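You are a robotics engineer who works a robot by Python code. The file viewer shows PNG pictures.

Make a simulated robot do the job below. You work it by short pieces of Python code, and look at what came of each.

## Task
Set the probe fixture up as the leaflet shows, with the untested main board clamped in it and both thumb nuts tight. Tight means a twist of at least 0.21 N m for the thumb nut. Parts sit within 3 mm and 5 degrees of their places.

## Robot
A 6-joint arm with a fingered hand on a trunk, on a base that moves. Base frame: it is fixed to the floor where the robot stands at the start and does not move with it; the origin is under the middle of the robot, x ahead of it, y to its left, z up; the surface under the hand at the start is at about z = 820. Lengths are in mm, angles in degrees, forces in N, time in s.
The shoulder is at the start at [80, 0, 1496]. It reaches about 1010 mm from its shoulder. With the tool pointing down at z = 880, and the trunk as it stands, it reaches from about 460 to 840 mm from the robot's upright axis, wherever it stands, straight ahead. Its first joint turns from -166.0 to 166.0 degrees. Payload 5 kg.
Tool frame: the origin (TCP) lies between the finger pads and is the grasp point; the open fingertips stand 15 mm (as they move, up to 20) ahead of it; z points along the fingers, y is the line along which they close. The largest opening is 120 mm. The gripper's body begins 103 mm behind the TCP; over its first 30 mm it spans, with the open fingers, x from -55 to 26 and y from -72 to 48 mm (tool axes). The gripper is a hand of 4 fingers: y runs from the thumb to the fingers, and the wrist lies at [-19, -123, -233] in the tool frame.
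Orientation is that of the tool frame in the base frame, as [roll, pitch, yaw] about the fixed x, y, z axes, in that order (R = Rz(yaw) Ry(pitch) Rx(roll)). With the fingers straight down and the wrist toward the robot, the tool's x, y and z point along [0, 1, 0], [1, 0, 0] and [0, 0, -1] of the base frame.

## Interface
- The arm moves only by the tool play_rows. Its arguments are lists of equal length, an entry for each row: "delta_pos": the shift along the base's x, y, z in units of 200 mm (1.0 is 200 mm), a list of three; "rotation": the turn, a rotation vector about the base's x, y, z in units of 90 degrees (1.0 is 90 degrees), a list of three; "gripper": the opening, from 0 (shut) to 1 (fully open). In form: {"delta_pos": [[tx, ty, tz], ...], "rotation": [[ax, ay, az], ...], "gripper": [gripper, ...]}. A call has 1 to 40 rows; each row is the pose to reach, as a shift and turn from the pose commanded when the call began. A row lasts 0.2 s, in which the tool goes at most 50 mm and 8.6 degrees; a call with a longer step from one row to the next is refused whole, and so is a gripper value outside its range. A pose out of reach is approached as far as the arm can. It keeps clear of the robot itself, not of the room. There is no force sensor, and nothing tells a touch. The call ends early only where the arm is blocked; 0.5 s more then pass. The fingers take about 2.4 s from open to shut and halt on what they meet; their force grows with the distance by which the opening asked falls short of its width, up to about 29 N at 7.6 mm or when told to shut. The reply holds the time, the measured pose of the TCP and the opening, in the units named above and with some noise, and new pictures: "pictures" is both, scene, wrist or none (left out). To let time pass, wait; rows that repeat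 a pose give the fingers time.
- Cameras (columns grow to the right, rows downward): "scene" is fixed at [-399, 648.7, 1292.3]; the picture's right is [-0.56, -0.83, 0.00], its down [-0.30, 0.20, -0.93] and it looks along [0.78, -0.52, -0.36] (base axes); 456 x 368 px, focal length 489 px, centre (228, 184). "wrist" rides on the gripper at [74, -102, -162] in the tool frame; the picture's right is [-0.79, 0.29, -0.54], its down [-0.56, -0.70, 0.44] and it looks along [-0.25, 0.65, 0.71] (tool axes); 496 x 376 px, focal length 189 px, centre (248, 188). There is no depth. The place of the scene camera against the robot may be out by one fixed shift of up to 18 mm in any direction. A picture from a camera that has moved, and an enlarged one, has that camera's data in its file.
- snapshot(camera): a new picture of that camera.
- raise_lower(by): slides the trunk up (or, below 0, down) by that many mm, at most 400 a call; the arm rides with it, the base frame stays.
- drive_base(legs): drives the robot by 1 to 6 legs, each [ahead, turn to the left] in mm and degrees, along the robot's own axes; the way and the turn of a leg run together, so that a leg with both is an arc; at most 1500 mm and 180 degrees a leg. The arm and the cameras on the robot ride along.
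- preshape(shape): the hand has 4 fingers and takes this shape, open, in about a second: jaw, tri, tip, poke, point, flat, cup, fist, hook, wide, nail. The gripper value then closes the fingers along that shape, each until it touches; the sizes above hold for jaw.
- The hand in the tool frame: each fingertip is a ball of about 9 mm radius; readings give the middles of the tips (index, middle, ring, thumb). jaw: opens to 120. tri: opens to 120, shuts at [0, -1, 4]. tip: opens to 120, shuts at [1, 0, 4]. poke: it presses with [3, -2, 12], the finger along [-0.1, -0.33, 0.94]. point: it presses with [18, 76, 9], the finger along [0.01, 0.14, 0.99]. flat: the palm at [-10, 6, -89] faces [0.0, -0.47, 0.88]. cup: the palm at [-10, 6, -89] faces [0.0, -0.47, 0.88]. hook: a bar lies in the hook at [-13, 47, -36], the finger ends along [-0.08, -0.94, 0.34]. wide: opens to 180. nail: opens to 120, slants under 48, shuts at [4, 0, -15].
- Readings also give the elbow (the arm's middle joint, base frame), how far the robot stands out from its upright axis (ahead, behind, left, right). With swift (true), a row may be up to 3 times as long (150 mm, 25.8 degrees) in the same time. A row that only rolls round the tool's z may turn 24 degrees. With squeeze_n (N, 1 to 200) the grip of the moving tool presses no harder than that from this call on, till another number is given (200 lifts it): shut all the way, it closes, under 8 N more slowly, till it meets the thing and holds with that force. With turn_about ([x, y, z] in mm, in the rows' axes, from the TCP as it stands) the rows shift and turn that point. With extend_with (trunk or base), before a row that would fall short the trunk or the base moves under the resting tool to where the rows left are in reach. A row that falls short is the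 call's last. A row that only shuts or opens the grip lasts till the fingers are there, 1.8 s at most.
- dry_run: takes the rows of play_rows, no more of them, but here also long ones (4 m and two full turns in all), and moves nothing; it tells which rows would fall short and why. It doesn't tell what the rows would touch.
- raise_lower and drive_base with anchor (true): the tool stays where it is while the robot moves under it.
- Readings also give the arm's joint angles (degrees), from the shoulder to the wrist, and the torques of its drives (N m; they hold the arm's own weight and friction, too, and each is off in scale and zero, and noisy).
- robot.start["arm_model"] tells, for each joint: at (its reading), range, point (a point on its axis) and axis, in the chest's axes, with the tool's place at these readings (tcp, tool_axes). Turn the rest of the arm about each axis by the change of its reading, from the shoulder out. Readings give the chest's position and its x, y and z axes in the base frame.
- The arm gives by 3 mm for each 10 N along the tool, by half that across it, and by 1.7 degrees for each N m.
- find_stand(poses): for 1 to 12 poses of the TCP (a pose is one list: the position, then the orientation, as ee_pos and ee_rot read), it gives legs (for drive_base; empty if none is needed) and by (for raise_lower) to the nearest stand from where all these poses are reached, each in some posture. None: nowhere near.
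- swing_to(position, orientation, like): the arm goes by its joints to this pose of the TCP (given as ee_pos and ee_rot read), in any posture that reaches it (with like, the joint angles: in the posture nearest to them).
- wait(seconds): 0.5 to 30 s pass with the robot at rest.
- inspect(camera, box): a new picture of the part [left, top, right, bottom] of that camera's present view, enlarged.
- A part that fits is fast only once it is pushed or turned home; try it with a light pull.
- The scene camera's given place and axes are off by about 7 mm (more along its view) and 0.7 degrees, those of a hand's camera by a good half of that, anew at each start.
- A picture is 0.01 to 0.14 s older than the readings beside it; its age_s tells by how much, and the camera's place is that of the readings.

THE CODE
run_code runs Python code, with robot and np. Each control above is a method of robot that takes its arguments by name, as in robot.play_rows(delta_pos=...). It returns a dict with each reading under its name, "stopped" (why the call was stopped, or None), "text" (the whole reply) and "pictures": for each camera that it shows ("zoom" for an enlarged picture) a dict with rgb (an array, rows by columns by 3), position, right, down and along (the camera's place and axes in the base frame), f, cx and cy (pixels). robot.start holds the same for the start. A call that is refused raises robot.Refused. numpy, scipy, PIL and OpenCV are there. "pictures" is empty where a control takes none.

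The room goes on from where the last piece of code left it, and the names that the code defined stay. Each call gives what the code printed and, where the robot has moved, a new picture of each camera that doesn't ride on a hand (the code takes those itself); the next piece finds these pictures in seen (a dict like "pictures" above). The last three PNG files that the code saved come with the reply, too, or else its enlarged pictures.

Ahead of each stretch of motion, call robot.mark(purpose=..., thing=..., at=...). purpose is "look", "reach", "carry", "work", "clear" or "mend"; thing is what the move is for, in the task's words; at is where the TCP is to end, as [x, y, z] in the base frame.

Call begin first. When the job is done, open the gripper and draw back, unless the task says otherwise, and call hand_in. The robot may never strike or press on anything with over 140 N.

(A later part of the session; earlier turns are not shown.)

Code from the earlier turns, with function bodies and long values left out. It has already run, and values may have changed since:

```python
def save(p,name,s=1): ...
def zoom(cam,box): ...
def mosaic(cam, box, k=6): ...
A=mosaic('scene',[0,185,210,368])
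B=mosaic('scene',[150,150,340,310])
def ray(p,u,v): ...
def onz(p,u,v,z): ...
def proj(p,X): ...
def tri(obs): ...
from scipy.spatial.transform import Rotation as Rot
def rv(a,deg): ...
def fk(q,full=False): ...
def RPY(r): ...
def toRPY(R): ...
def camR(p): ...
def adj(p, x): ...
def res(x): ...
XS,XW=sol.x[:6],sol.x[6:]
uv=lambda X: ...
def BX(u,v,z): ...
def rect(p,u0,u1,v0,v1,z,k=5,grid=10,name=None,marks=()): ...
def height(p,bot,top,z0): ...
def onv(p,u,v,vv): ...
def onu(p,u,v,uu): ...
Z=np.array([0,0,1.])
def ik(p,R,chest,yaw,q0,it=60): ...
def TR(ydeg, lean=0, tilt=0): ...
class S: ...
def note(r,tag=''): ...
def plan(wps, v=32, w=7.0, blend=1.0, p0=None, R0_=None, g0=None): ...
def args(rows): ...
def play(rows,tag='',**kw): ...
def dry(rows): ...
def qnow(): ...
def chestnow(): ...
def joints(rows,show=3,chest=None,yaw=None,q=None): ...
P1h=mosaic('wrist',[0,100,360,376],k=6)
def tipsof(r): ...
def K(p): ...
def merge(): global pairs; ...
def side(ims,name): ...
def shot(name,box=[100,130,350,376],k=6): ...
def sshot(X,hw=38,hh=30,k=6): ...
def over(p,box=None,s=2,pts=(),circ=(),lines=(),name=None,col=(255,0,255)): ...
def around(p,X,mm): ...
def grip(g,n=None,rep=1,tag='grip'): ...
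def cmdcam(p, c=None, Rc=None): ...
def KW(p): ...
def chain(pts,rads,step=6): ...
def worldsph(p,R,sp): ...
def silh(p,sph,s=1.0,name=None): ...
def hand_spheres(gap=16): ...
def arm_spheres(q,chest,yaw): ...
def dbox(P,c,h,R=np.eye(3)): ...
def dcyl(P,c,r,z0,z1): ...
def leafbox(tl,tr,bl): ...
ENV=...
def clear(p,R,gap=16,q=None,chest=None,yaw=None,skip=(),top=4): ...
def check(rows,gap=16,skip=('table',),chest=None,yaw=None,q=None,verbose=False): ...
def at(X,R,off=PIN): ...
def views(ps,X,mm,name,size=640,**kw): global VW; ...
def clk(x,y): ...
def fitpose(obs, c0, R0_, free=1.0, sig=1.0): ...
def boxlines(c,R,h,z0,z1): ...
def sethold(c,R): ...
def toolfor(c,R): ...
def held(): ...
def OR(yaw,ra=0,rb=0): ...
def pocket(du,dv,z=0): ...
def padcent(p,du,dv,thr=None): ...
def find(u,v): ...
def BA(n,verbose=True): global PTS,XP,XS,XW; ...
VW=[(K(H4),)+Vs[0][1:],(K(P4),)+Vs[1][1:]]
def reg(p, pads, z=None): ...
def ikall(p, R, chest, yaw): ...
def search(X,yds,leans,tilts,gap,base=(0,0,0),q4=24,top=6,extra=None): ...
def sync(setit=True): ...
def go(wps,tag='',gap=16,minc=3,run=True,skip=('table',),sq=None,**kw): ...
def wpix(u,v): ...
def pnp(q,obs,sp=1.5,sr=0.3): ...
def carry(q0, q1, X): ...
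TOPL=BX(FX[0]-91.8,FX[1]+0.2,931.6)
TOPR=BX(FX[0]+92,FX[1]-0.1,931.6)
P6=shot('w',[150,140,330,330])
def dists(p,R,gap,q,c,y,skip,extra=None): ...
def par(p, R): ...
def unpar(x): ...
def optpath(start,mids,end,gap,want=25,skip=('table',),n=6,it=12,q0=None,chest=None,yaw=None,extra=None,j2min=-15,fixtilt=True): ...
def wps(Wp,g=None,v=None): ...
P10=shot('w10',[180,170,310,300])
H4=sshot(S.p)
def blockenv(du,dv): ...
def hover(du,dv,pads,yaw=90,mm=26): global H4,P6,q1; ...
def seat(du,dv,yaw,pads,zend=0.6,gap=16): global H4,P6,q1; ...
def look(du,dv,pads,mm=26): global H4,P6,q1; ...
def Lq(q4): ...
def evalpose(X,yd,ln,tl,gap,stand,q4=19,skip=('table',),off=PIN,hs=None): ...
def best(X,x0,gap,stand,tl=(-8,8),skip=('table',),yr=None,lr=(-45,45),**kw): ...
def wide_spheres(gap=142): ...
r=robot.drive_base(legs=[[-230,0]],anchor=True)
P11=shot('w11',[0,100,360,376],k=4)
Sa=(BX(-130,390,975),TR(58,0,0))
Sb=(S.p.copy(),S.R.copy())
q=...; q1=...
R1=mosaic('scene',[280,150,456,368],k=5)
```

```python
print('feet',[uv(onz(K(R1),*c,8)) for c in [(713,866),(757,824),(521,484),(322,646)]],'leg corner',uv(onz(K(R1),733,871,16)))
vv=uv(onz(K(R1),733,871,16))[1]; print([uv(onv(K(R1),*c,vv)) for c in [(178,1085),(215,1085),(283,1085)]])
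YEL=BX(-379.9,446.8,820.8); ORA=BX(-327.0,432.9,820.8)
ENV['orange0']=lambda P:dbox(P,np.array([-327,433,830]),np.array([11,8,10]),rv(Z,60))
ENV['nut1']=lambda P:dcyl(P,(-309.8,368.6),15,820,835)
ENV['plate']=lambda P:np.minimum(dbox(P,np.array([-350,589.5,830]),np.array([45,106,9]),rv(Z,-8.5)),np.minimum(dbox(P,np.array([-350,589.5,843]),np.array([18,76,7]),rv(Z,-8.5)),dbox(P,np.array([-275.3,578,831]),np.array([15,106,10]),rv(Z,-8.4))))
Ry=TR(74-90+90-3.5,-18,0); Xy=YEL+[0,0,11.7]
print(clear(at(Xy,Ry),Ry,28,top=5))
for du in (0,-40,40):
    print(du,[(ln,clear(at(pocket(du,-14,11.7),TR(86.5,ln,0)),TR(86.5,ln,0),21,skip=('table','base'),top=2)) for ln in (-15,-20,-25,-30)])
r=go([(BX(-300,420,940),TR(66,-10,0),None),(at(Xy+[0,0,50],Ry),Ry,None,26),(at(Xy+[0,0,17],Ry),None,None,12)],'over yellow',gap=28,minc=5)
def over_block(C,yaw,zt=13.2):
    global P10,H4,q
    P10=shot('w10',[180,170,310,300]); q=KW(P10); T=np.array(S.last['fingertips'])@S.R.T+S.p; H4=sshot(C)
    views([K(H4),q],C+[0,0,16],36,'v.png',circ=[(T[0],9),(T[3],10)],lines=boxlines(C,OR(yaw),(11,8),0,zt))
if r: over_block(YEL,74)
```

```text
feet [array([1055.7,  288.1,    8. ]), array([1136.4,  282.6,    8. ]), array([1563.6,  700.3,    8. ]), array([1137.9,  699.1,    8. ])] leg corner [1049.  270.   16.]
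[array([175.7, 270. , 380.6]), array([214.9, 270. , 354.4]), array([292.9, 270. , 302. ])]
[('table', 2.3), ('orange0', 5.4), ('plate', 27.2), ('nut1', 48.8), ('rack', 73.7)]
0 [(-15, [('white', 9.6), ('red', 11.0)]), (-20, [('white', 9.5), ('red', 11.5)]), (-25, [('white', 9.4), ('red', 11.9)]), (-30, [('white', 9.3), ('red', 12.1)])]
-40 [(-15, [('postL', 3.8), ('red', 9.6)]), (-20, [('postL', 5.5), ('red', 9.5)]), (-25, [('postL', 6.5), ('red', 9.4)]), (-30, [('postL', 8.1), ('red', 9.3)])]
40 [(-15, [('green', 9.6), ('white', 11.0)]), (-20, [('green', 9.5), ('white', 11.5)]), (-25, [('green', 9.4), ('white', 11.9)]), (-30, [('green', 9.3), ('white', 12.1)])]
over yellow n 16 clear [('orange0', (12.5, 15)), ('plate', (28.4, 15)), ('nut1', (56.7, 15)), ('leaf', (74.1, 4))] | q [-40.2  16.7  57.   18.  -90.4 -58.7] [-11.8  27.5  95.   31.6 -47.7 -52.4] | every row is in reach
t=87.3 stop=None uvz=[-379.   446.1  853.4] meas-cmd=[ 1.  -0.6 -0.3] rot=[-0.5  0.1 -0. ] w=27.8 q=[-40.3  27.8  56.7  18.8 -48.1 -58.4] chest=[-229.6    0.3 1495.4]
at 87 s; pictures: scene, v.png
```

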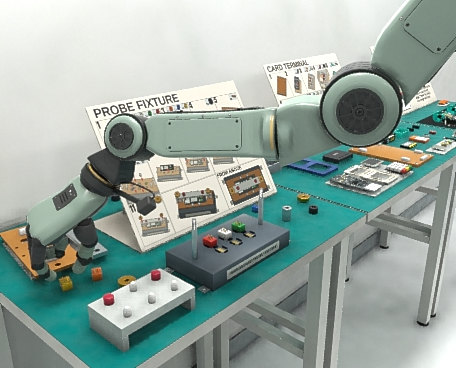

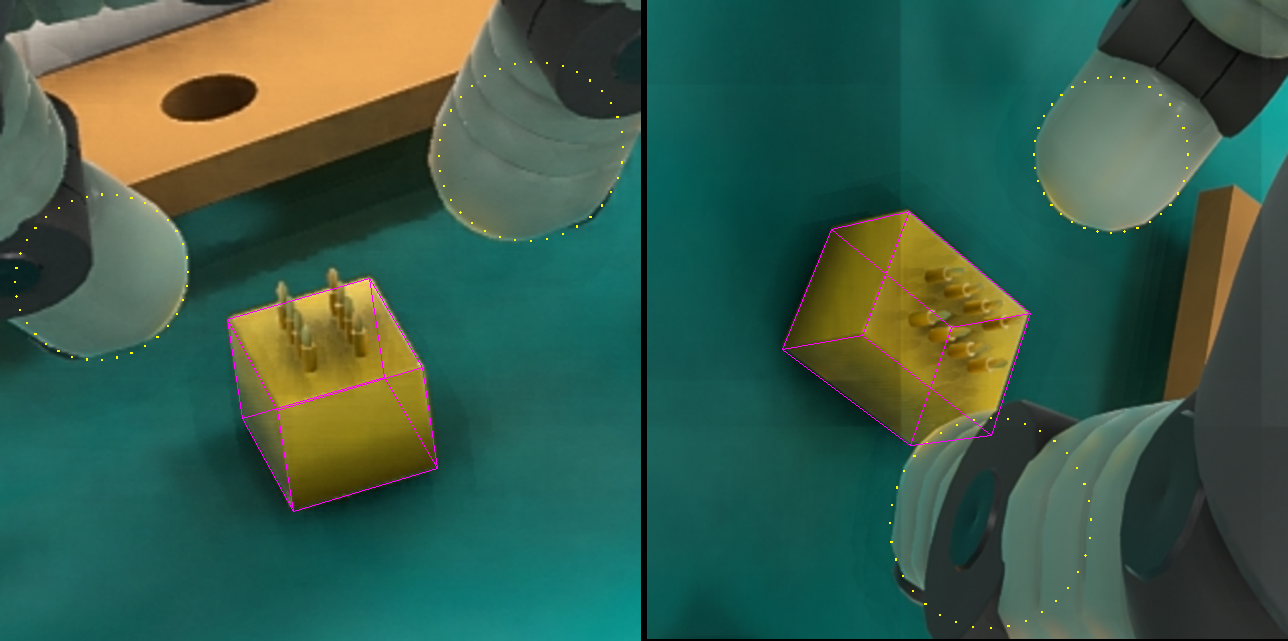

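```python
r=go([(at(Xy,Ry),None,None,6)],'down yellow',gap=28,minc=1); over_block(YEL,74)
```

```text
down yellow n 6 clear [('orange0', (5.4, 5)), ('plate', (27.2, 2)), ('nut1', (48.8, 5)), ('rack', (73.7, 5))] | q [-40.2  27.6  52.6  19.3 -47.6 -60.4] [-40.2  28.4  56.8  20.5 -44.4 -58.8] | every row is in reach
t=88.5 stop=None uvz=[-380.2  446.5  835.6] meas-cmd=[-0.3 -0.2 -1.1] rot=[-0.5  0.   0.1] w=27.8 q=[-40.3  28.8  52.1  19.8 -44.6 -60. ] chest=[-229.6    0.4 1495.4]
at 89 s; pictures: scene, v.png
```

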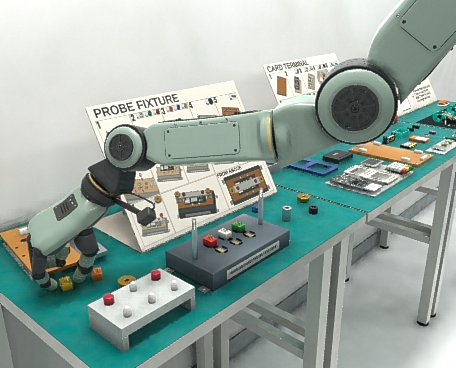

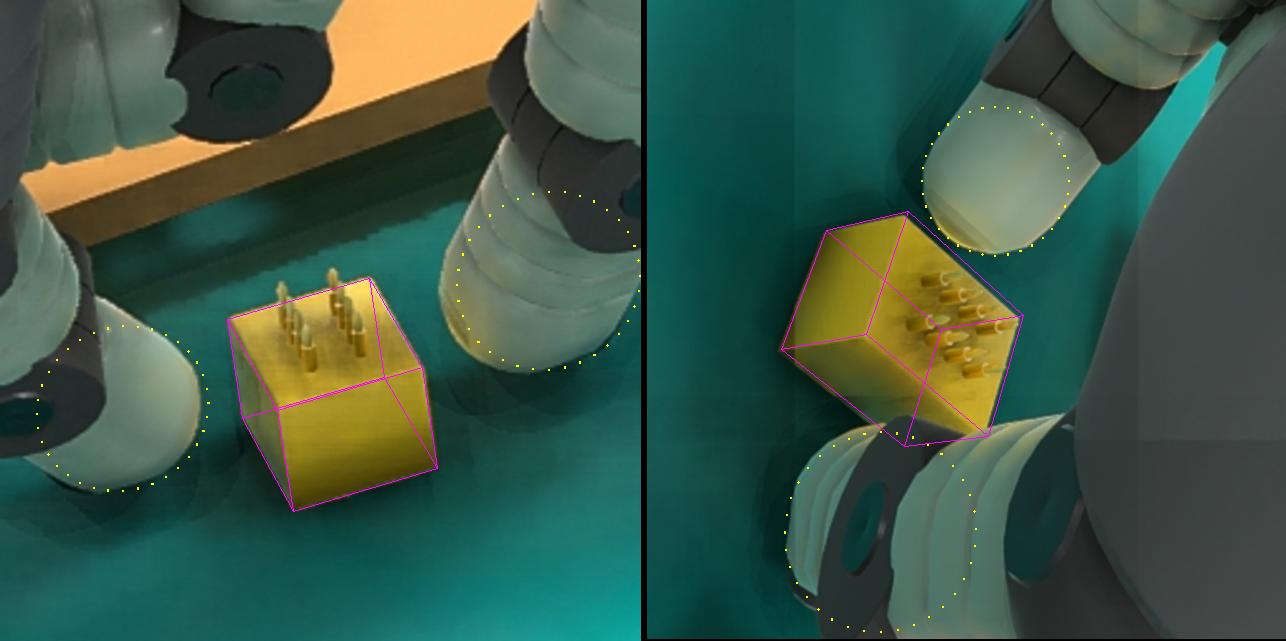

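```python
r=grip(0,6); sethold(YEL,OR(74))
robot.mark(purpose='carry',thing='yellow probe block',at=pocket(0,-14,16).tolist())
pt,Rp=toolfor(pocket(0,-14,10),OR(90))
if r['gripper_width']>7:
    r=go([(S.p+[0,0,12],None,None,6),(S.p+BX(10,-5,80),None,None,24),(BX(-240,375,965),TR(78,-18,0),None),(pt+BX(-8,6,85),Rp,None),(pt+[0,0,30],Rp,None,22),(pt,Rp,None,12)],'carry yellow',gap=16,minc=4)
    if r: print(r['fingertips']); c,R=hover(0,-14,[(40,-14)])
```

```text
t=90.0 stop=None uvz=[-380.2  446.1  835.9] meas-cmd=[-0.3 -0.6 -0.8] rot=[-0.5  0.   0.1] w=12.1 q=[-40.3  28.7  52.2  19.9 -44.7 -60. ] chest=[-229.8    0.8 1496.5]
[[1.9, 15.6, 5.0], [-11.0, -3.3, -60.9], [-33.7, -8.0, -70.8], [-0.2, -14.2, 2.4]]
carry yellow n 23 clear [('orange0', (9.6, 0)), ('white', (10.1, 22)), ('base', (11.6, 22)), ('green', (14.4, 22))] | q [-40.1   0.2  52.4  17.5 -93.9 -97.7] [ -7.3  28.4 109.7  38.1 -44.3 -55.9] | every row is in reach
t=95.0 stop=None uvz=[-110.2  294.9  878.8] meas-cmd=[ 1.2  0.4 -1.2] rot=[-0.5  0.  -0. ] w=12.0 q=[ -7.5   0.2  99.5  37.6 -85.2 -97.4] chest=[-229.8    0.7 1496.5]
[[1.9, 15.6, 5.0], [-11.8, -3.0, -68.7], [-33.6, -5.1, -77.9], [-0.2, -14.2, 2.4]]
reg shift [1.57, -0.61, 0.0]
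at 95 s; pictures: scene, v.png
```

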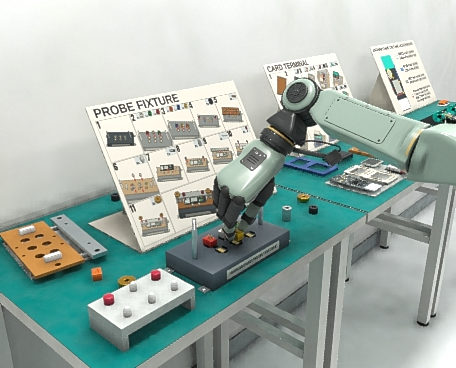

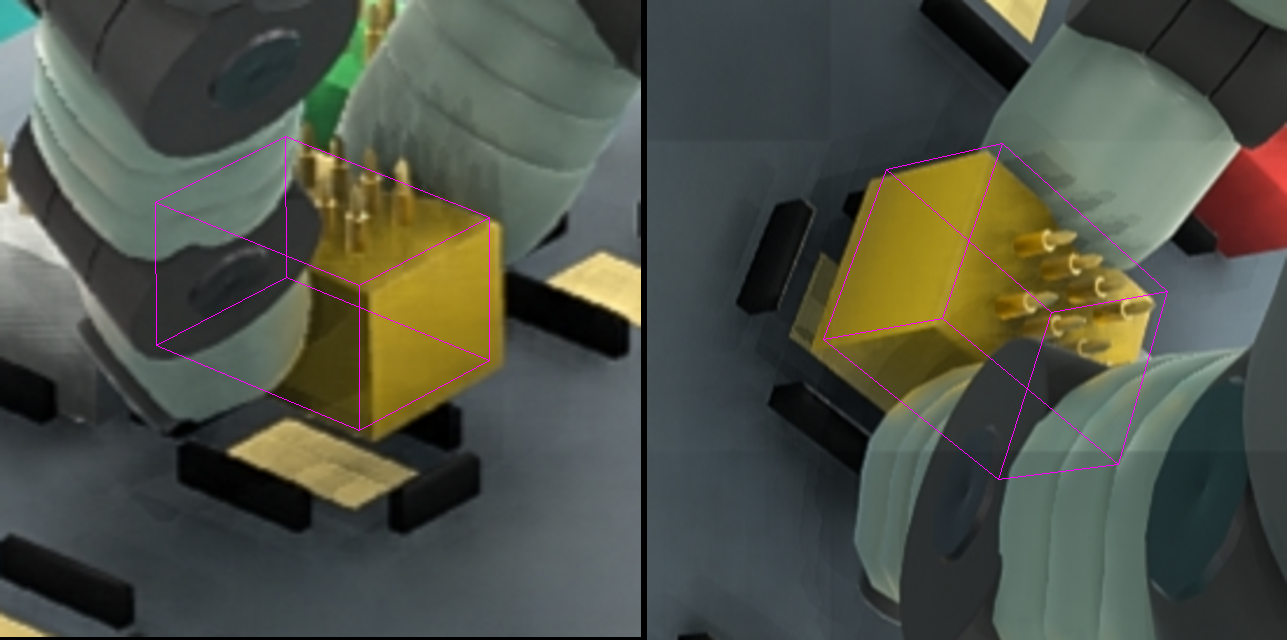

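```python
c,R=fitpose([((-11,8,13.2),(368,291)),((-11,-8,13.2),(502,224)),((-11,-8,0),(503,366)),((-11,8,0),(373,441)),((-11,8,13.2),(988,151)),((-11,8,0),(870,181)),((-11,-8,13.2),(934,325)),((-11,-8,0),(813,350)),((11,8,13.2),(1153,298))],c,OR(90),free=0.2)
print(uv(c-pocket(0,-14)))
views([K(H4),q1],pocket(10,-14,5),50,'v0.png',lines=boxlines(c,R,(11,8),0,13.2)+boxlines(pocket(40,-14),OR(90),(7,4),0,0)+boxlines(pocket(0,-14),OR(90),(7,4),0,0)+boxlines(pocket(-40,-14),OR(90),(7,4),0,0))
```

```text
fit c [-110.24, 294.14, 863.06] rot(u,v,z) [-0.3 -1.6  0. ] shift2 [-0.   0.1  0.1] res 2.2
[ 1.1 -0.5  9. ]
at 95 s; pictures: v0.png
```

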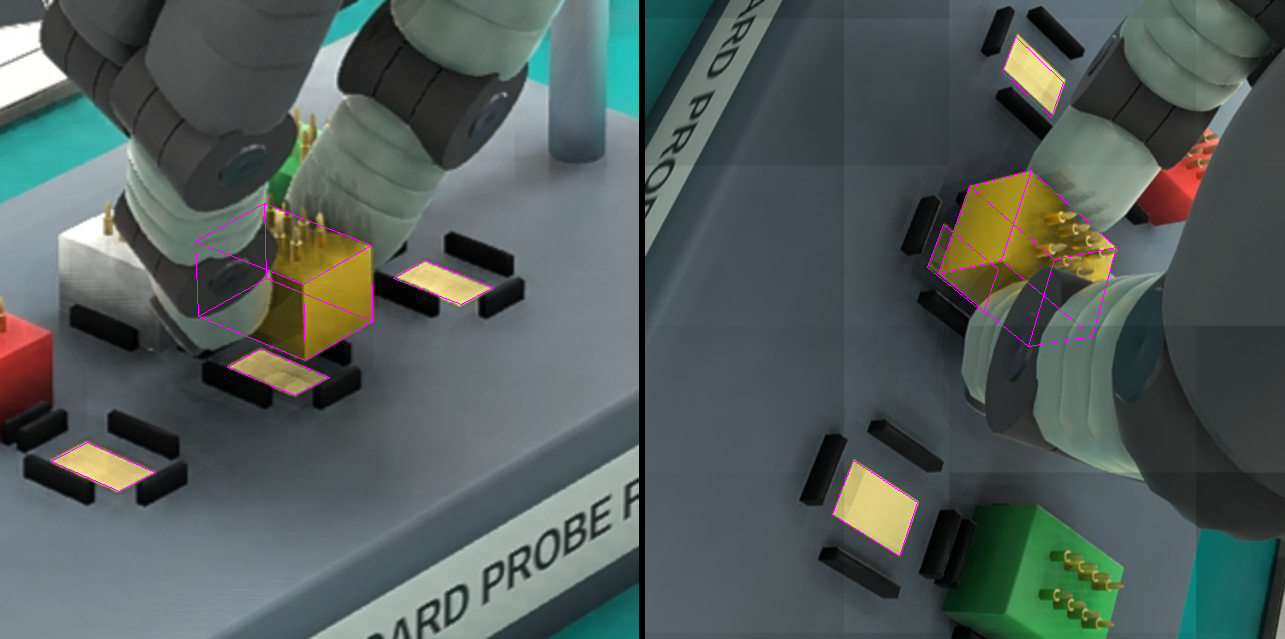

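```python
sethold(c,R); seat(0,-14,90,[(40,-14),(-40,-14)],zend=0.4)
```

```text
corr [-0.6  0.4 -4.1] [ 0.3  1.6 -0. ]
seat n 6 clear [('base', (2.5, 5)), ('white', (8.6, 3)), ('red', (12.3, 5)), ('green', (13.8, 5))] | q [ -7.2   0.1  97.3  38.3 -85.1 -99.6] [ -6.4   0.2  99.2  40.  -83.9 -97.9] | every row is in reach
t=96.4 stop=None uvz=[-112.   295.3  870.8] meas-cmd=[-0.   0.5 -0.6] rot=[-0.5  0.2 -0.2] w=12.0 q=[ -6.7   0.2  97.6  39.3 -84.2 -98.9] chest=[-229.7    0.7 1496.5]
[[1.9, 15.6, 5.0], [-11.8, -3.0, -68.7], [-33.6, -5.1, -77.9], [-0.2, -14.2, 2.4]]
reg shift [1.56, 0.45, 0.0]
at 96 s; pictures: scene, v.png
```

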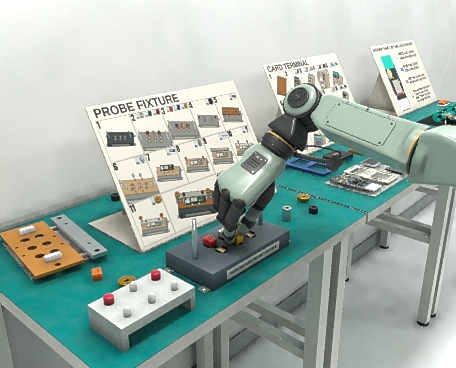

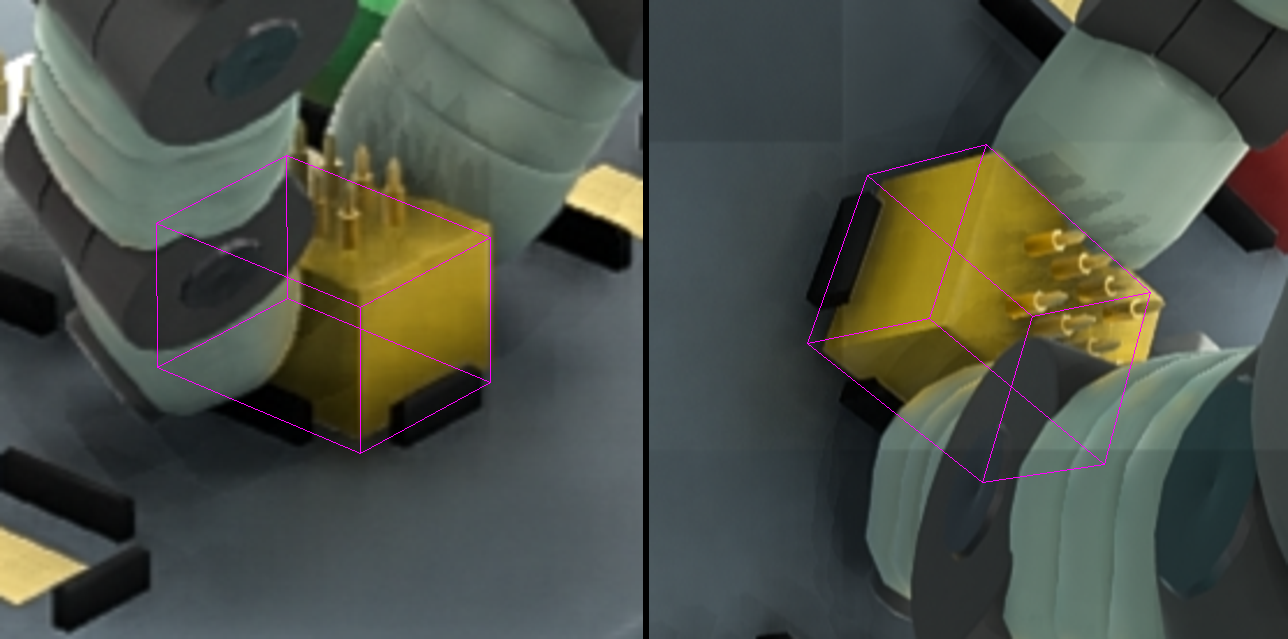

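```python
robot.mark(purpose='clear',thing='yellow probe block',at=(S.p+[0,0,85]).tolist())
r=grip(0.23)
look(0,-14,[(40,-14),(-40,-14)])
```

```text
t=98.1 stop=None uvz=[-112.2  295.4  871. ] meas-cmd=[-0.2  0.5 -0.4] rot=[-0.5  0.2 -0.1] w=26.7 q=[ -6.7   0.2  97.7  39.3 -84.2 -98.8] chest=[-229.7    0.7 1496.5]
[[0.9, 22.7, 4.9], [-11.8, -3.7, -56.8], [-32.9, -7.7, -65.4], [0.3, -23.5, 2.1]]
reg shift [1.32, 0.54, 0.0]
at 98 s; pictures: scene, v.png
```

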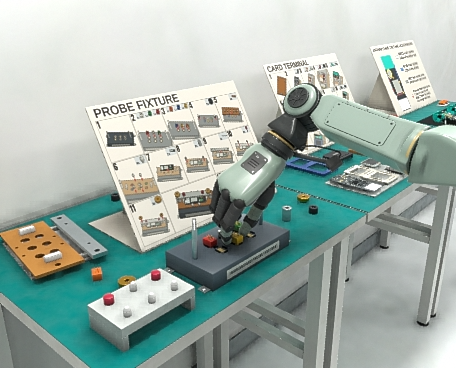

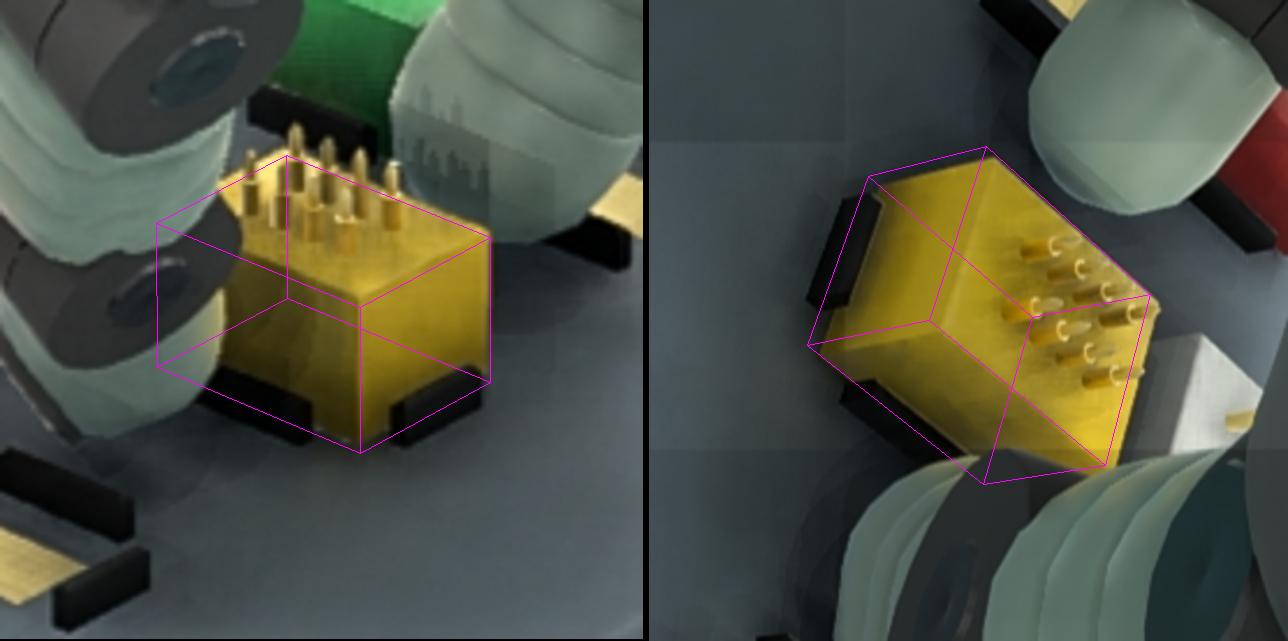

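```python
ENV['yellow']=blockenv(0,-14); ENV.pop('orange0')
Ro=TR(60-3.5,-20,0); Xo=ORA+[0,0,11.7]
robot.mark(purpose='reach',thing='orange probe block',at=at(Xo,Ro).tolist())
r=go([(S.p+[0,0,20],None,None,10),(S.p+BX(-5,5,95),None,None,28),(BX(-230,375,965),TR(70,-20,0),None),(at(Xo+[0,0,75],Ro),Ro,None,28),(at(Xo+[0,0,17],Ro),None,None,16)],'over orange',gap=27,minc=2,skip=('table','base'))
if r: over_block(ORA,60)
```

```text
over orange n 21 clear [('yellow', (3.1, 0)), ('red', (9.8, 0)), ('green', (11.2, 0)), ('white', (11.2, 0))] | q [-39.8   0.1  69.6   5.2 -93.3 -99.5] [ -6.4  19.2 109.9  40.  -47.8 -38.9] | every row is in reach
t=102.7 stop=None uvz=[-326.4  433.3  853. ] meas-cmd=[ 0.8  0.6 -0.7] rot=[-0.4  0.1  0.5] w=27.1 q=[-39.8  19.4  69.6   5.7 -48.3 -40.2] chest=[-229.7    0.9 1496.5]
at 103 s; pictures: scene, v.png
```

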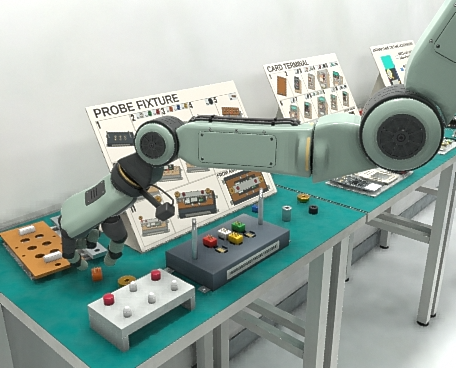

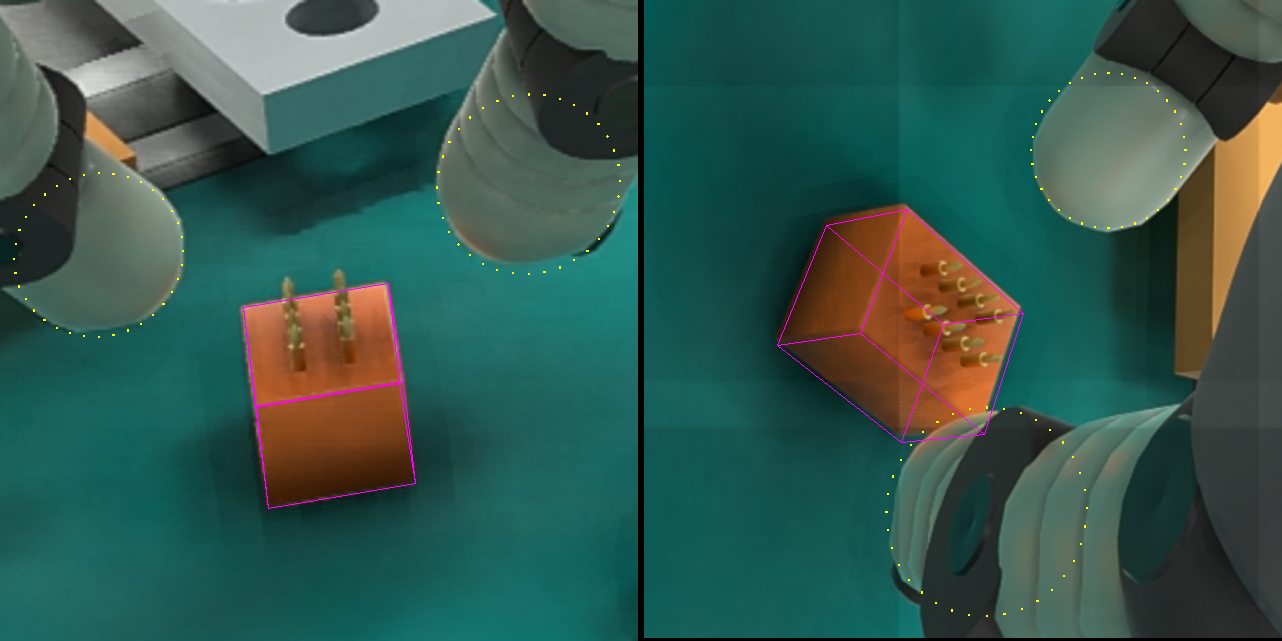

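```python
r=go([(at(Xo+BX(-0.4,0.2,0),Ro),None,None,6)],'down orange',gap=27,minc=1); over_block(ORA,60)
```

```text
down orange n 6 clear [('nut1', (19.7, 5)), ('plate', (27.1, 5)), ('rack', (52.8, 5)), ('base', (75.5, 5))] | q [-39.9  19.2  66.    5.7 -47.7 -40.1] [-39.8  19.7  69.6   5.9 -44.7 -39.8] | every row is in reach
t=104.0 stop=None uvz=[-327.8  432.6  837.6] meas-cmd=[-0.3 -0.3  0.9] rot=[-0.4  0.1  0.4] w=27.1 q=[-39.9  19.9  66.    5.9 -45.3 -40.5] chest=[-229.6    0.8 1496.5]
at 104 s; pictures: scene, v.png
```

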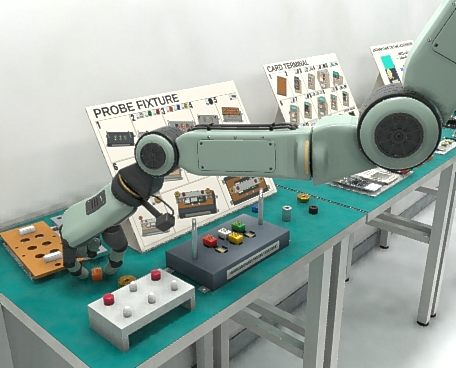

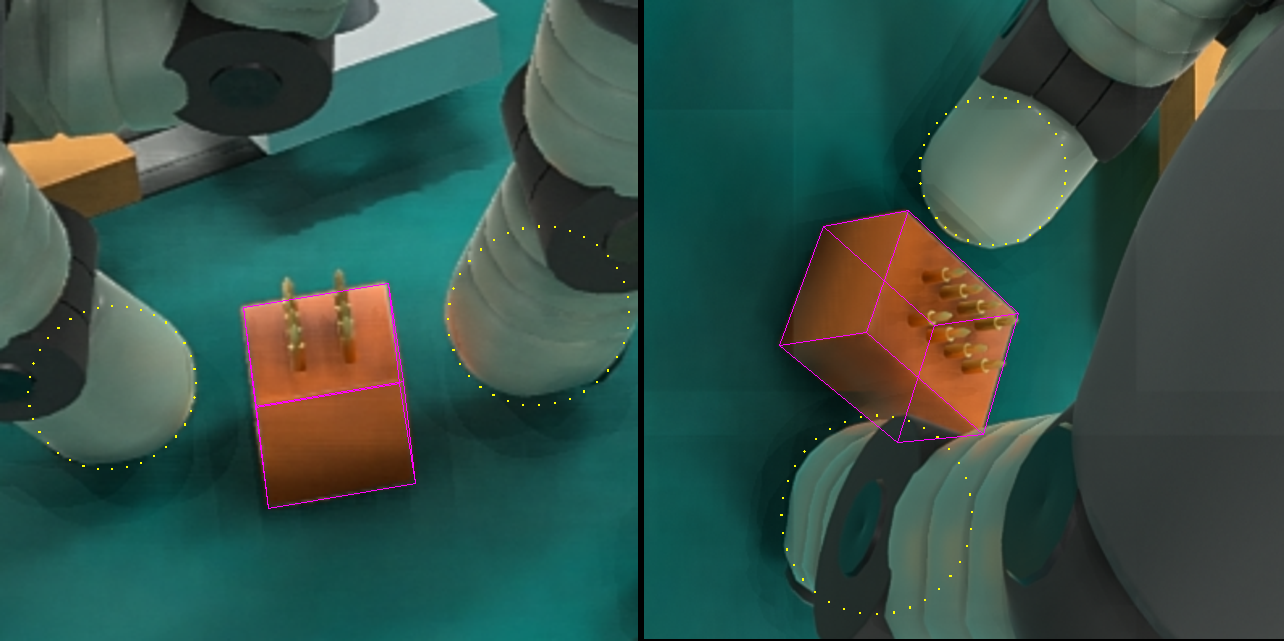

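```python
r=grip(0,6); sethold(ORA,OR(60))
robot.mark(purpose='carry',thing='orange probe block',at=pocket(40,-14,16).tolist())
pt,Rp=toolfor(pocket(40,-14,10)+BX(-1,0,0.6),OR(90))
if r['gripper_width']>7:
    r=go([(S.p+[0,0,12],None,None,6),(S.p+BX(10,-5,80),None,None,24),(BX(-220,365,968),TR(72,-20,0),None),(pt+BX(-12,4,85),Rp,None),(pt+[0,0,30],Rp,None,22),(pt,Rp,None,12)],'carry orange',gap=16,minc=4)
    if r: print(r['fingertips']); c,R=hover(40,-14,[(-40,-14)]); save(P6,'P6.png')
```

```text
t=105.5 stop=None uvz=[-327.8  432.3  837.9] meas-cmd=[-0.2 -0.6  1.2] rot=[-0.4  0.1  0.5] w=11.3 q=[-39.9  19.9  66.1   5.9 -45.3 -40.5] chest=[-229.8    0.8 1496.5]
[[2.5, 12.9, 4.5], [-11.4, -4.1, -62.9], [-33.0, -8.1, -71.8], [0.0, -16.9, 2.0]]
carry orange n 22 clear [('yellow', (5.2, 21)), ('green', (10.8, 21)), ('base', (12.2, 21)), ('white', (15.5, 21))] | q [ -39.9   -0.    66.     5.5  -95.1 -103.6] [ -1.4  19.7 110.9  39.7 -44.7 -39.5] | every row is in reach
t=110.2 stop=None uvz=[-73.4 293.8 879.9] meas-cmd=[-0.6 -0.5 -0.7] rot=[-0.4  0.1  0.1] w=11.6 q=[  -1.7    0.1   99.5   39.2  -87.4 -103.2] chest=[-229.7    0.7 1496.5]
[[2.5, 12.9, 4.5], [-11.6, -4.3, -64.5], [-33.3, -7.1, -73.0], [-0.1, -18.2, 3.4]]
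reg shift [1.44, -0.26, 0.0]
at 110 s; pictures: scene, v.png, P6.png
```

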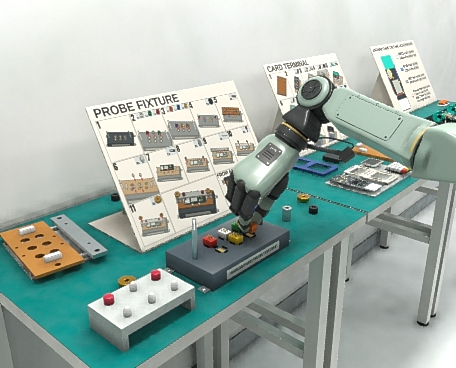

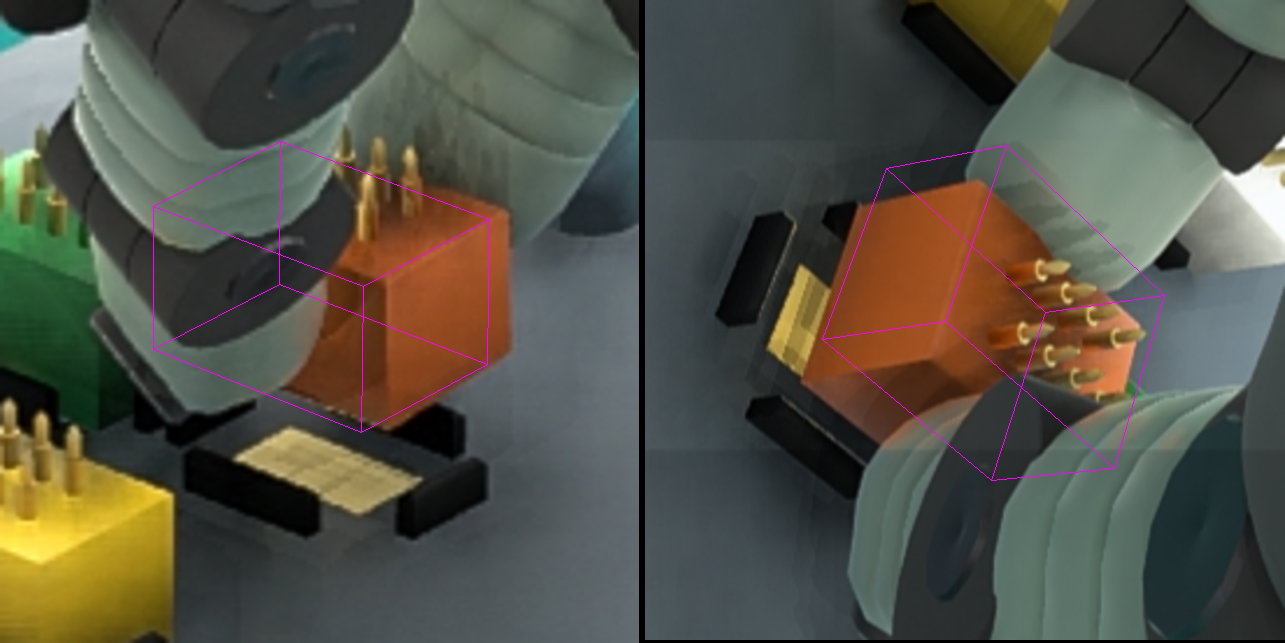

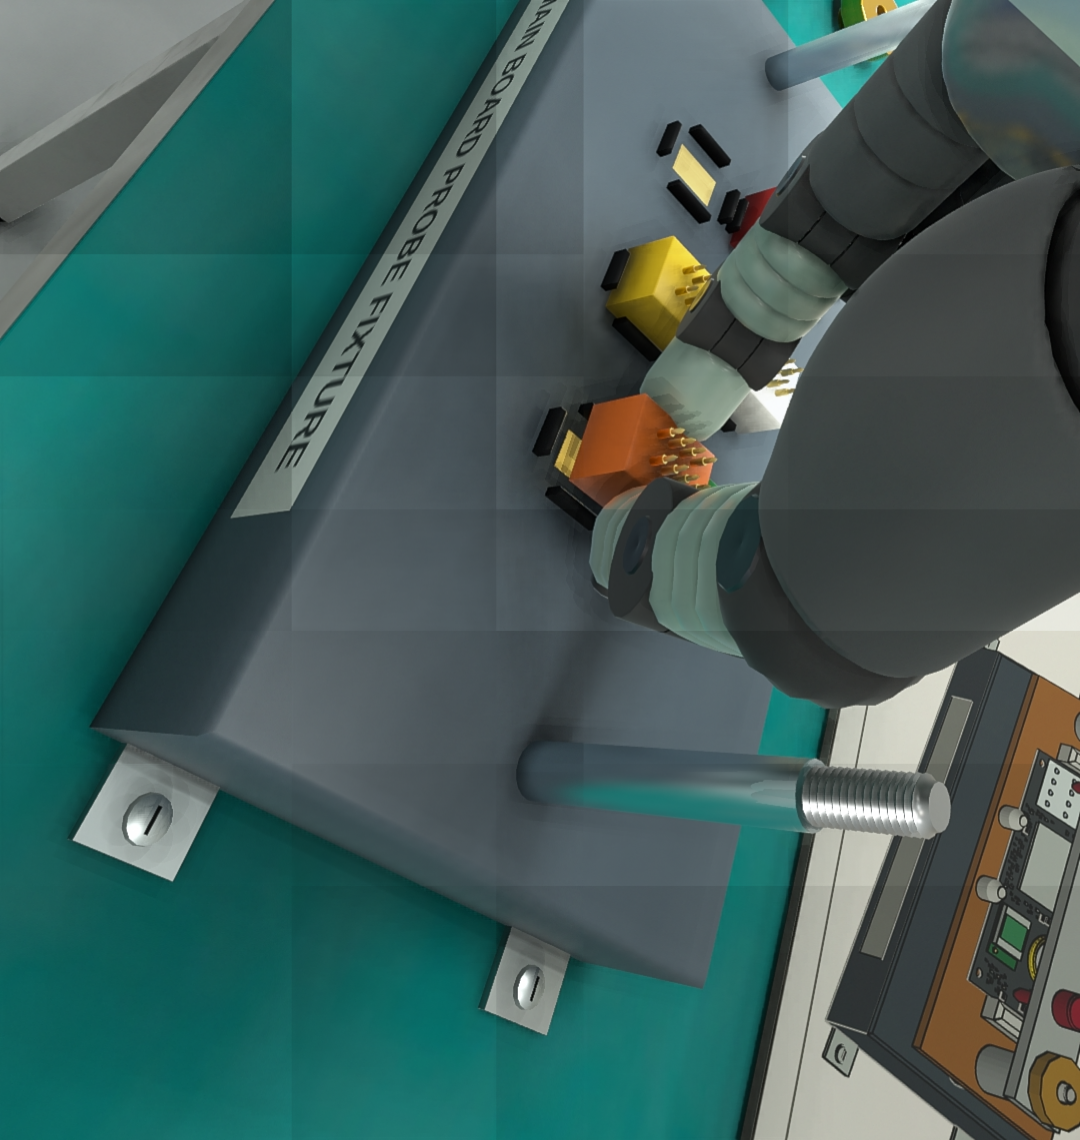

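```python
obs=[(pocket(-40,-14),padcent(q1,-40,-14),0.5),(TOPR,(939,806),1.5),(pocket(36,-21),clk(800,264)[1:],0.7),(pocket(44,-21),clk(767,349)[1:],0.7)]
q1=pnp(KW(P6),obs); VW[1]=(q1,)+VW[1][1:]
c,R=fitpose([((-11,8,13.2),(386,281)),((-11,-8,13.2),(509,210)),((-11,-8,0),(512,351)),((-11,8,0),(387,429)),((-11,8,13.2),(981,180)),((-11,8,0),(861,205)),((-11,-8,13.2),(936,358)),((-11,-8,0),(803,384)),((11,8,13.2),(1137,329))],c,OR(90),free=0.2)
print(uv(c-pocket(40,-14))); sethold(c,R)
seat(40,-14,90,[(-40,-14)],zend=0.4)
```

```text
pnp res [-0.3, 0.0, 0.1, 0.2, 0.1, 0.4, 0.2, -0.6] x [-0.05, -0.17, -0.17, 0.37, 0.63, -0.21]
fit c [-69.0, 294.61, 863.92] rot(u,v,z) [-0.8 -2.8  0.6] shift2 [-0.   0.1  0.1] res 3.2
[2.3 0.  9.8]
corr [-1.5 -0.2 -4.9] [ 0.8  2.8 -0.6]
seat n 7 clear [('yellow', (-1.8, 6)), ('base', (2.0, 6)), ('green', (9.1, 4)), ('white', (11.8, 5))] | q [  -1.3   -0.5   97.1   39.8  -87.  -105.8] [   0.    -0.1   99.3   42.8  -85.3 -103.7] | every row is in reach
t=111.8 stop=None uvz=[-74.1 295.1 870.7] meas-cmd=[ 0.2  1.  -0.6] rot=[-0.5  0.   0.2] w=12.0 q=[  -0.3   -0.4   97.3   42.3  -85.4 -105.6] chest=[-229.6    0.7 1496.5]
[[2.5, 12.9, 4.5], [-11.6, -4.3, -64.5], [-33.3, -7.1, -73.0], [-0.1, -18.2, 3.4]]
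reg shift [2.17, -0.73, 0.0]
at 112 s; pictures: scene, v.png
```

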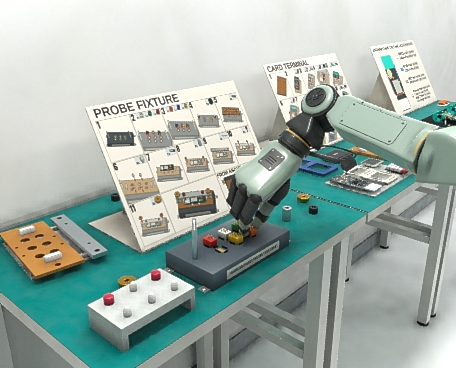

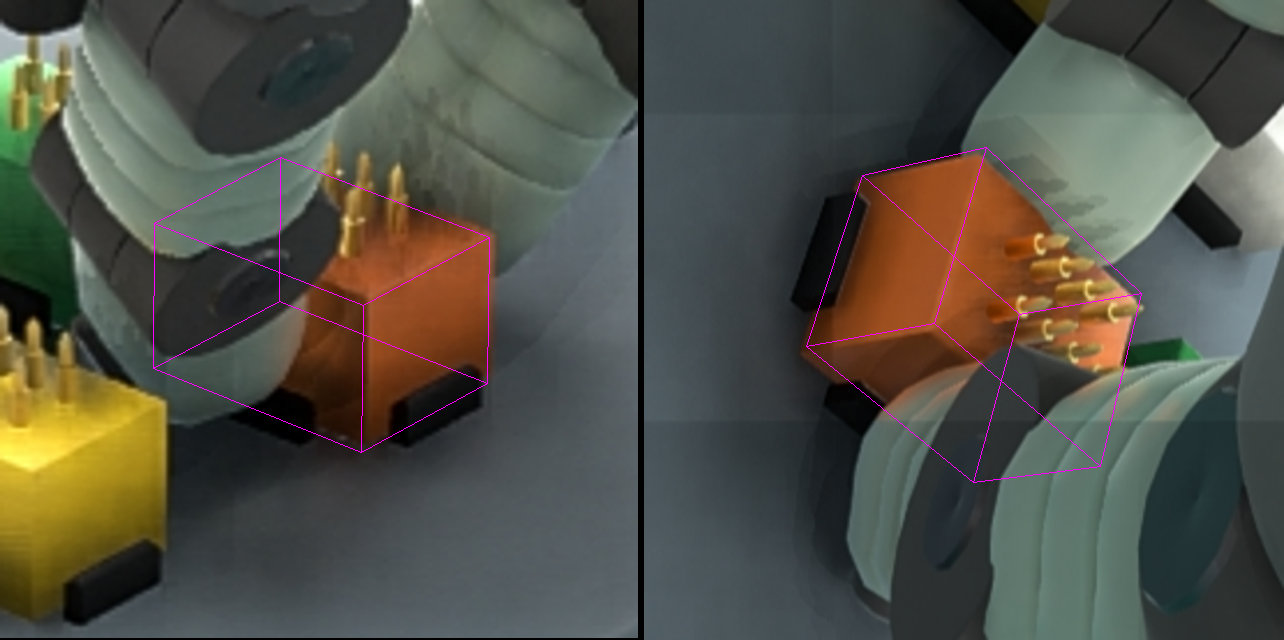

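```python
robot.mark(purpose='clear',thing='orange probe block',at=(S.p+[0,0,85]).tolist())
r=grip(0.158)
look(40,-14,[(-40,-14)],36)
side([rect(K(p),55,105,380,430,833.5,k=12,grid=5) for p in (B,P1h)],'r.png')
```

```text
t=113.0 stop=None uvz=[-74.1 295.  870.7] meas-cmd=[ 0.3  0.9 -0.6] rot=[-0.5  0.   0.2] w=16.4 q=[  -0.3   -0.4   97.3   42.3  -85.4 -105.6] chest=[-229.7    0.7 1496.5]
[[2.6, 16.9, 4.5], [-10.6, -3.5, -63.7], [-32.4, -6.8, -73.0], [-0.3, -20.7, 3.4]]
reg shift [2.28, -0.77, 0.0]
at 113 s; pictures: scene, v.png, r.png
```

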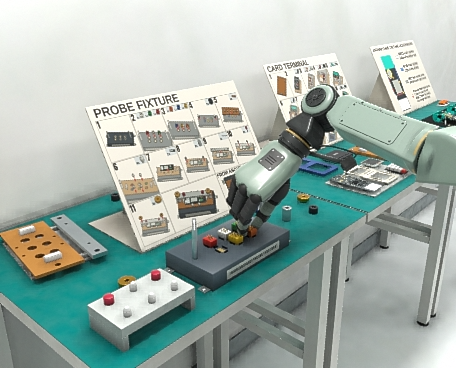

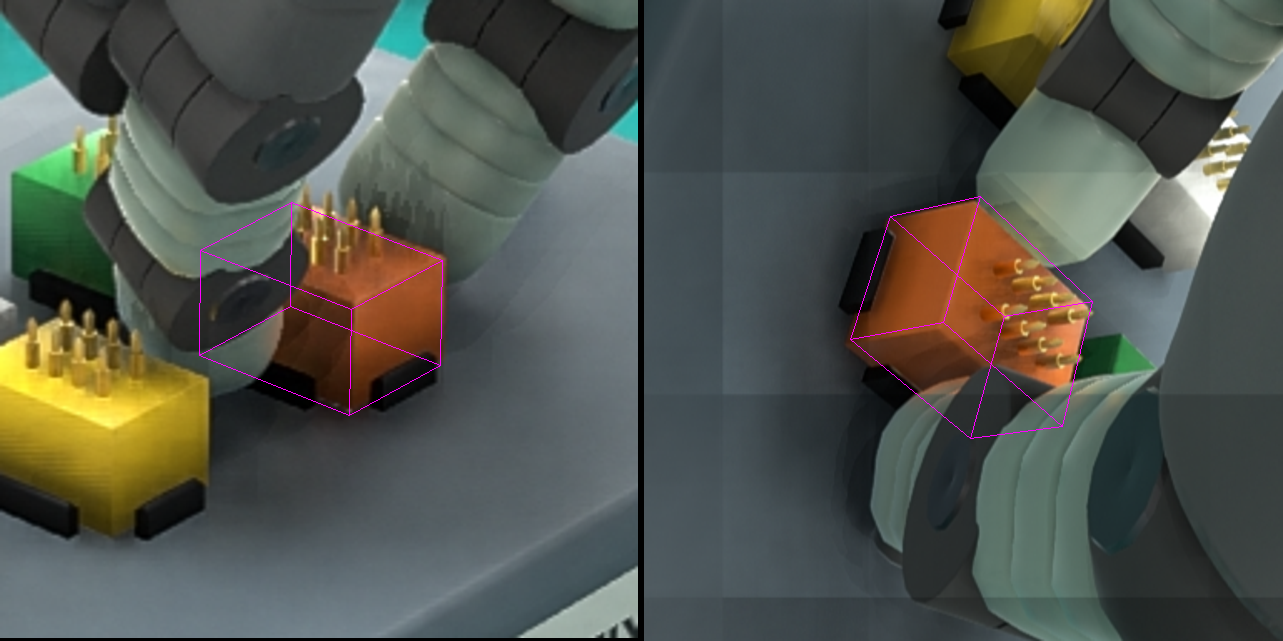

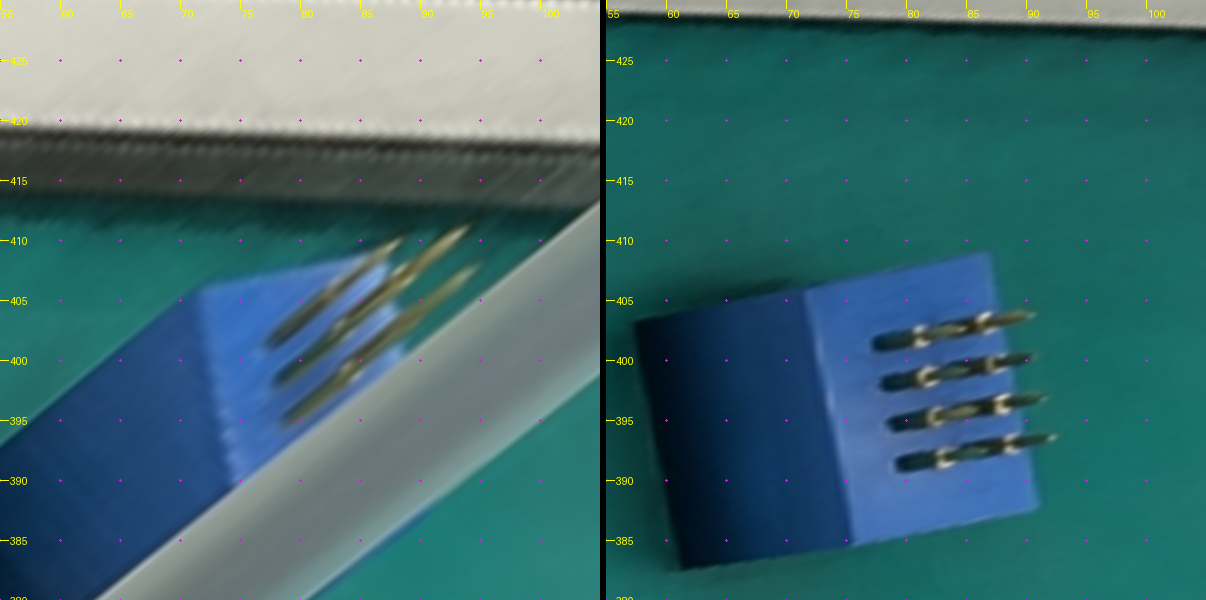

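```python
ENV['orange']=blockenv(40,-14)
for n,c,z in [('sleeveB',(821,346),850.3),('blackB',(981,342),834.3),('nut2',(920,277),834.3)]: print(n,uv(onz(K(B),*c,z)))
SLB=onz(K(B),821,346,850.3); BLB=onz(K(B),981,342,834.3); NT2=onz(K(B),920,277,834.3)
ENV['sleeveB']=lambda P:dcyl(P,uv(SLB),10,820,850.5); ENV['blackB']=lambda P:dcyl(P,uv(BLB),11,820,834.5); ENV['nut2']=lambda P:dcyl(P,uv(NT2),15,820,834.5)
for yd,lns in ((86.5,(-20,-27,-33)),(-93.5,(15,20,27))):
    for ln in lns:
        for tl in (0,3 if yd>0 else -3):
            R=TR(yd,ln,tl); print(yd,ln,tl,clear(at(pocket(-40,-14,12),R),R,16,skip=('table','base'),top=3),clear(at(pocket(-40,-14,12),R),R,20,skip=('table','base'),top=2))
R=TR(86.5,-20,0); print('orange ref',clear(at(pocket(40,-14,12),R),R,16,skip=('table','base','orange'),top=3))
```

```text
sleeveB [ 88.2 320.4 850.3]
blackB [160.8 297.3 834.3]
nut2 [198.7 350.6 834.3]
86.5 -20 0 [('yellow', 2.7), ('postL', 5.7), ('red', 8.6)] [('yellow', 1.1), ('postL', 5.7)]
86.5 -20 3 [('postL', 2.0), ('yellow', 4.0), ('red', 8.3)] [('postL', 2.0), ('yellow', 2.2)]
86.5 -27 0 [('yellow', 2.7), ('postL', 7.0), ('red', 8.5)] [('yellow', 1.0), ('postL', 7.0)]
86.5 -27 3 [('postL', 3.6), ('yellow', 3.8), ('red', 8.1)] [('yellow', 2.1), ('postL', 3.6)]
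86.5 -33 0 [('yellow', 2.7), ('red', 8.3), ('postL', 9.7)] [('yellow', 1.1), ('red', 9.0)]
86.5 -33 3 [('yellow', 3.7), ('postL', 6.4), ('red', 7.9)] [('yellow', 2.1), ('postL', 6.4)]
-93.5 15 0 [('yellow', 0.2), ('red', 8.3), ('postL', 9.8)] [('yellow', -1.2), ('red', 9.2)]
-93.5 15 -3 [('yellow', 1.4), ('postL', 8.1), ('red', 8.1)] [('yellow', 0.2), ('postL', 7.6)]
-93.5 20 0 [('yellow', 0.1), ('red', 8.4), ('postL', 13.3)] [('yellow', -1.2), ('red', 9.2)]
-93.5 20 -3 [('yellow', 1.4), ('red', 8.1), ('postL', 11.6)] [('yellow', 0.1), ('red', 9.0)]
-93.5 27 0 [('yellow', 0.0), ('red', 8.5), ('white', 14.0)] [('yellow', -1.3), ('red', 9.3)]
-93.5 27 -3 [('yellow', 1.3), ('red', 8.1), ('white', 14.6)] [('yellow', -0.0), ('red', 9.0)]
orange ref [('yellow', -0.7), ('green', 8.6), ('white', 12.4)]
at 113 s; pictures: none, as the robot has not moved
```

```python
BLU=BX(81.3,396.8,820.3); Rb=TR(100.5-3.5,-28,0); Xb_=BLU+[0,0,11.8]
robot.mark(purpose='reach',thing='blue probe block',at=at(Xb_,Rb).tolist())
r=go([(S.p+BX(1,0,4),None,None,4),(S.p+BX(1,0,20),None,None,10),(S.p+BX(5,3,95),None,0.23,28),(BX(40,360,965),TR(93,-26,0),None),(at(Xb_+[0,0,75],Rb),Rb,None,28),(at(Xb_+[0,0,17],Rb),None,None,16)],'over blue',gap=19,minc=-4,skip=('table','base'))
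if r: over_block(BLU,100.5)
```

```text
over blue n 19 clear [('orange', (-3.6, 0)), ('yellow', (-2.4, 0)), ('green', (9.6, 0)), ('white', (11.2, 0))] | q [   0.    -0.5   62.2   42.7 -101.5 -137.5] [ 14.4  22.8 108.8  45.4 -85.3 -97.4] | every row is in reach
t=117.1 stop=None uvz=[ 82.3 397.6 853.8] meas-cmd=[0.9 1.6 0.6] rot=[-0.2  0.  -0.1] w=27.7 q=[  14.3   22.8   62.5   44.8  -89.  -137.2] chest=[-229.5    0.5 1496.5]
at 117 s; pictures: scene, v.png
```

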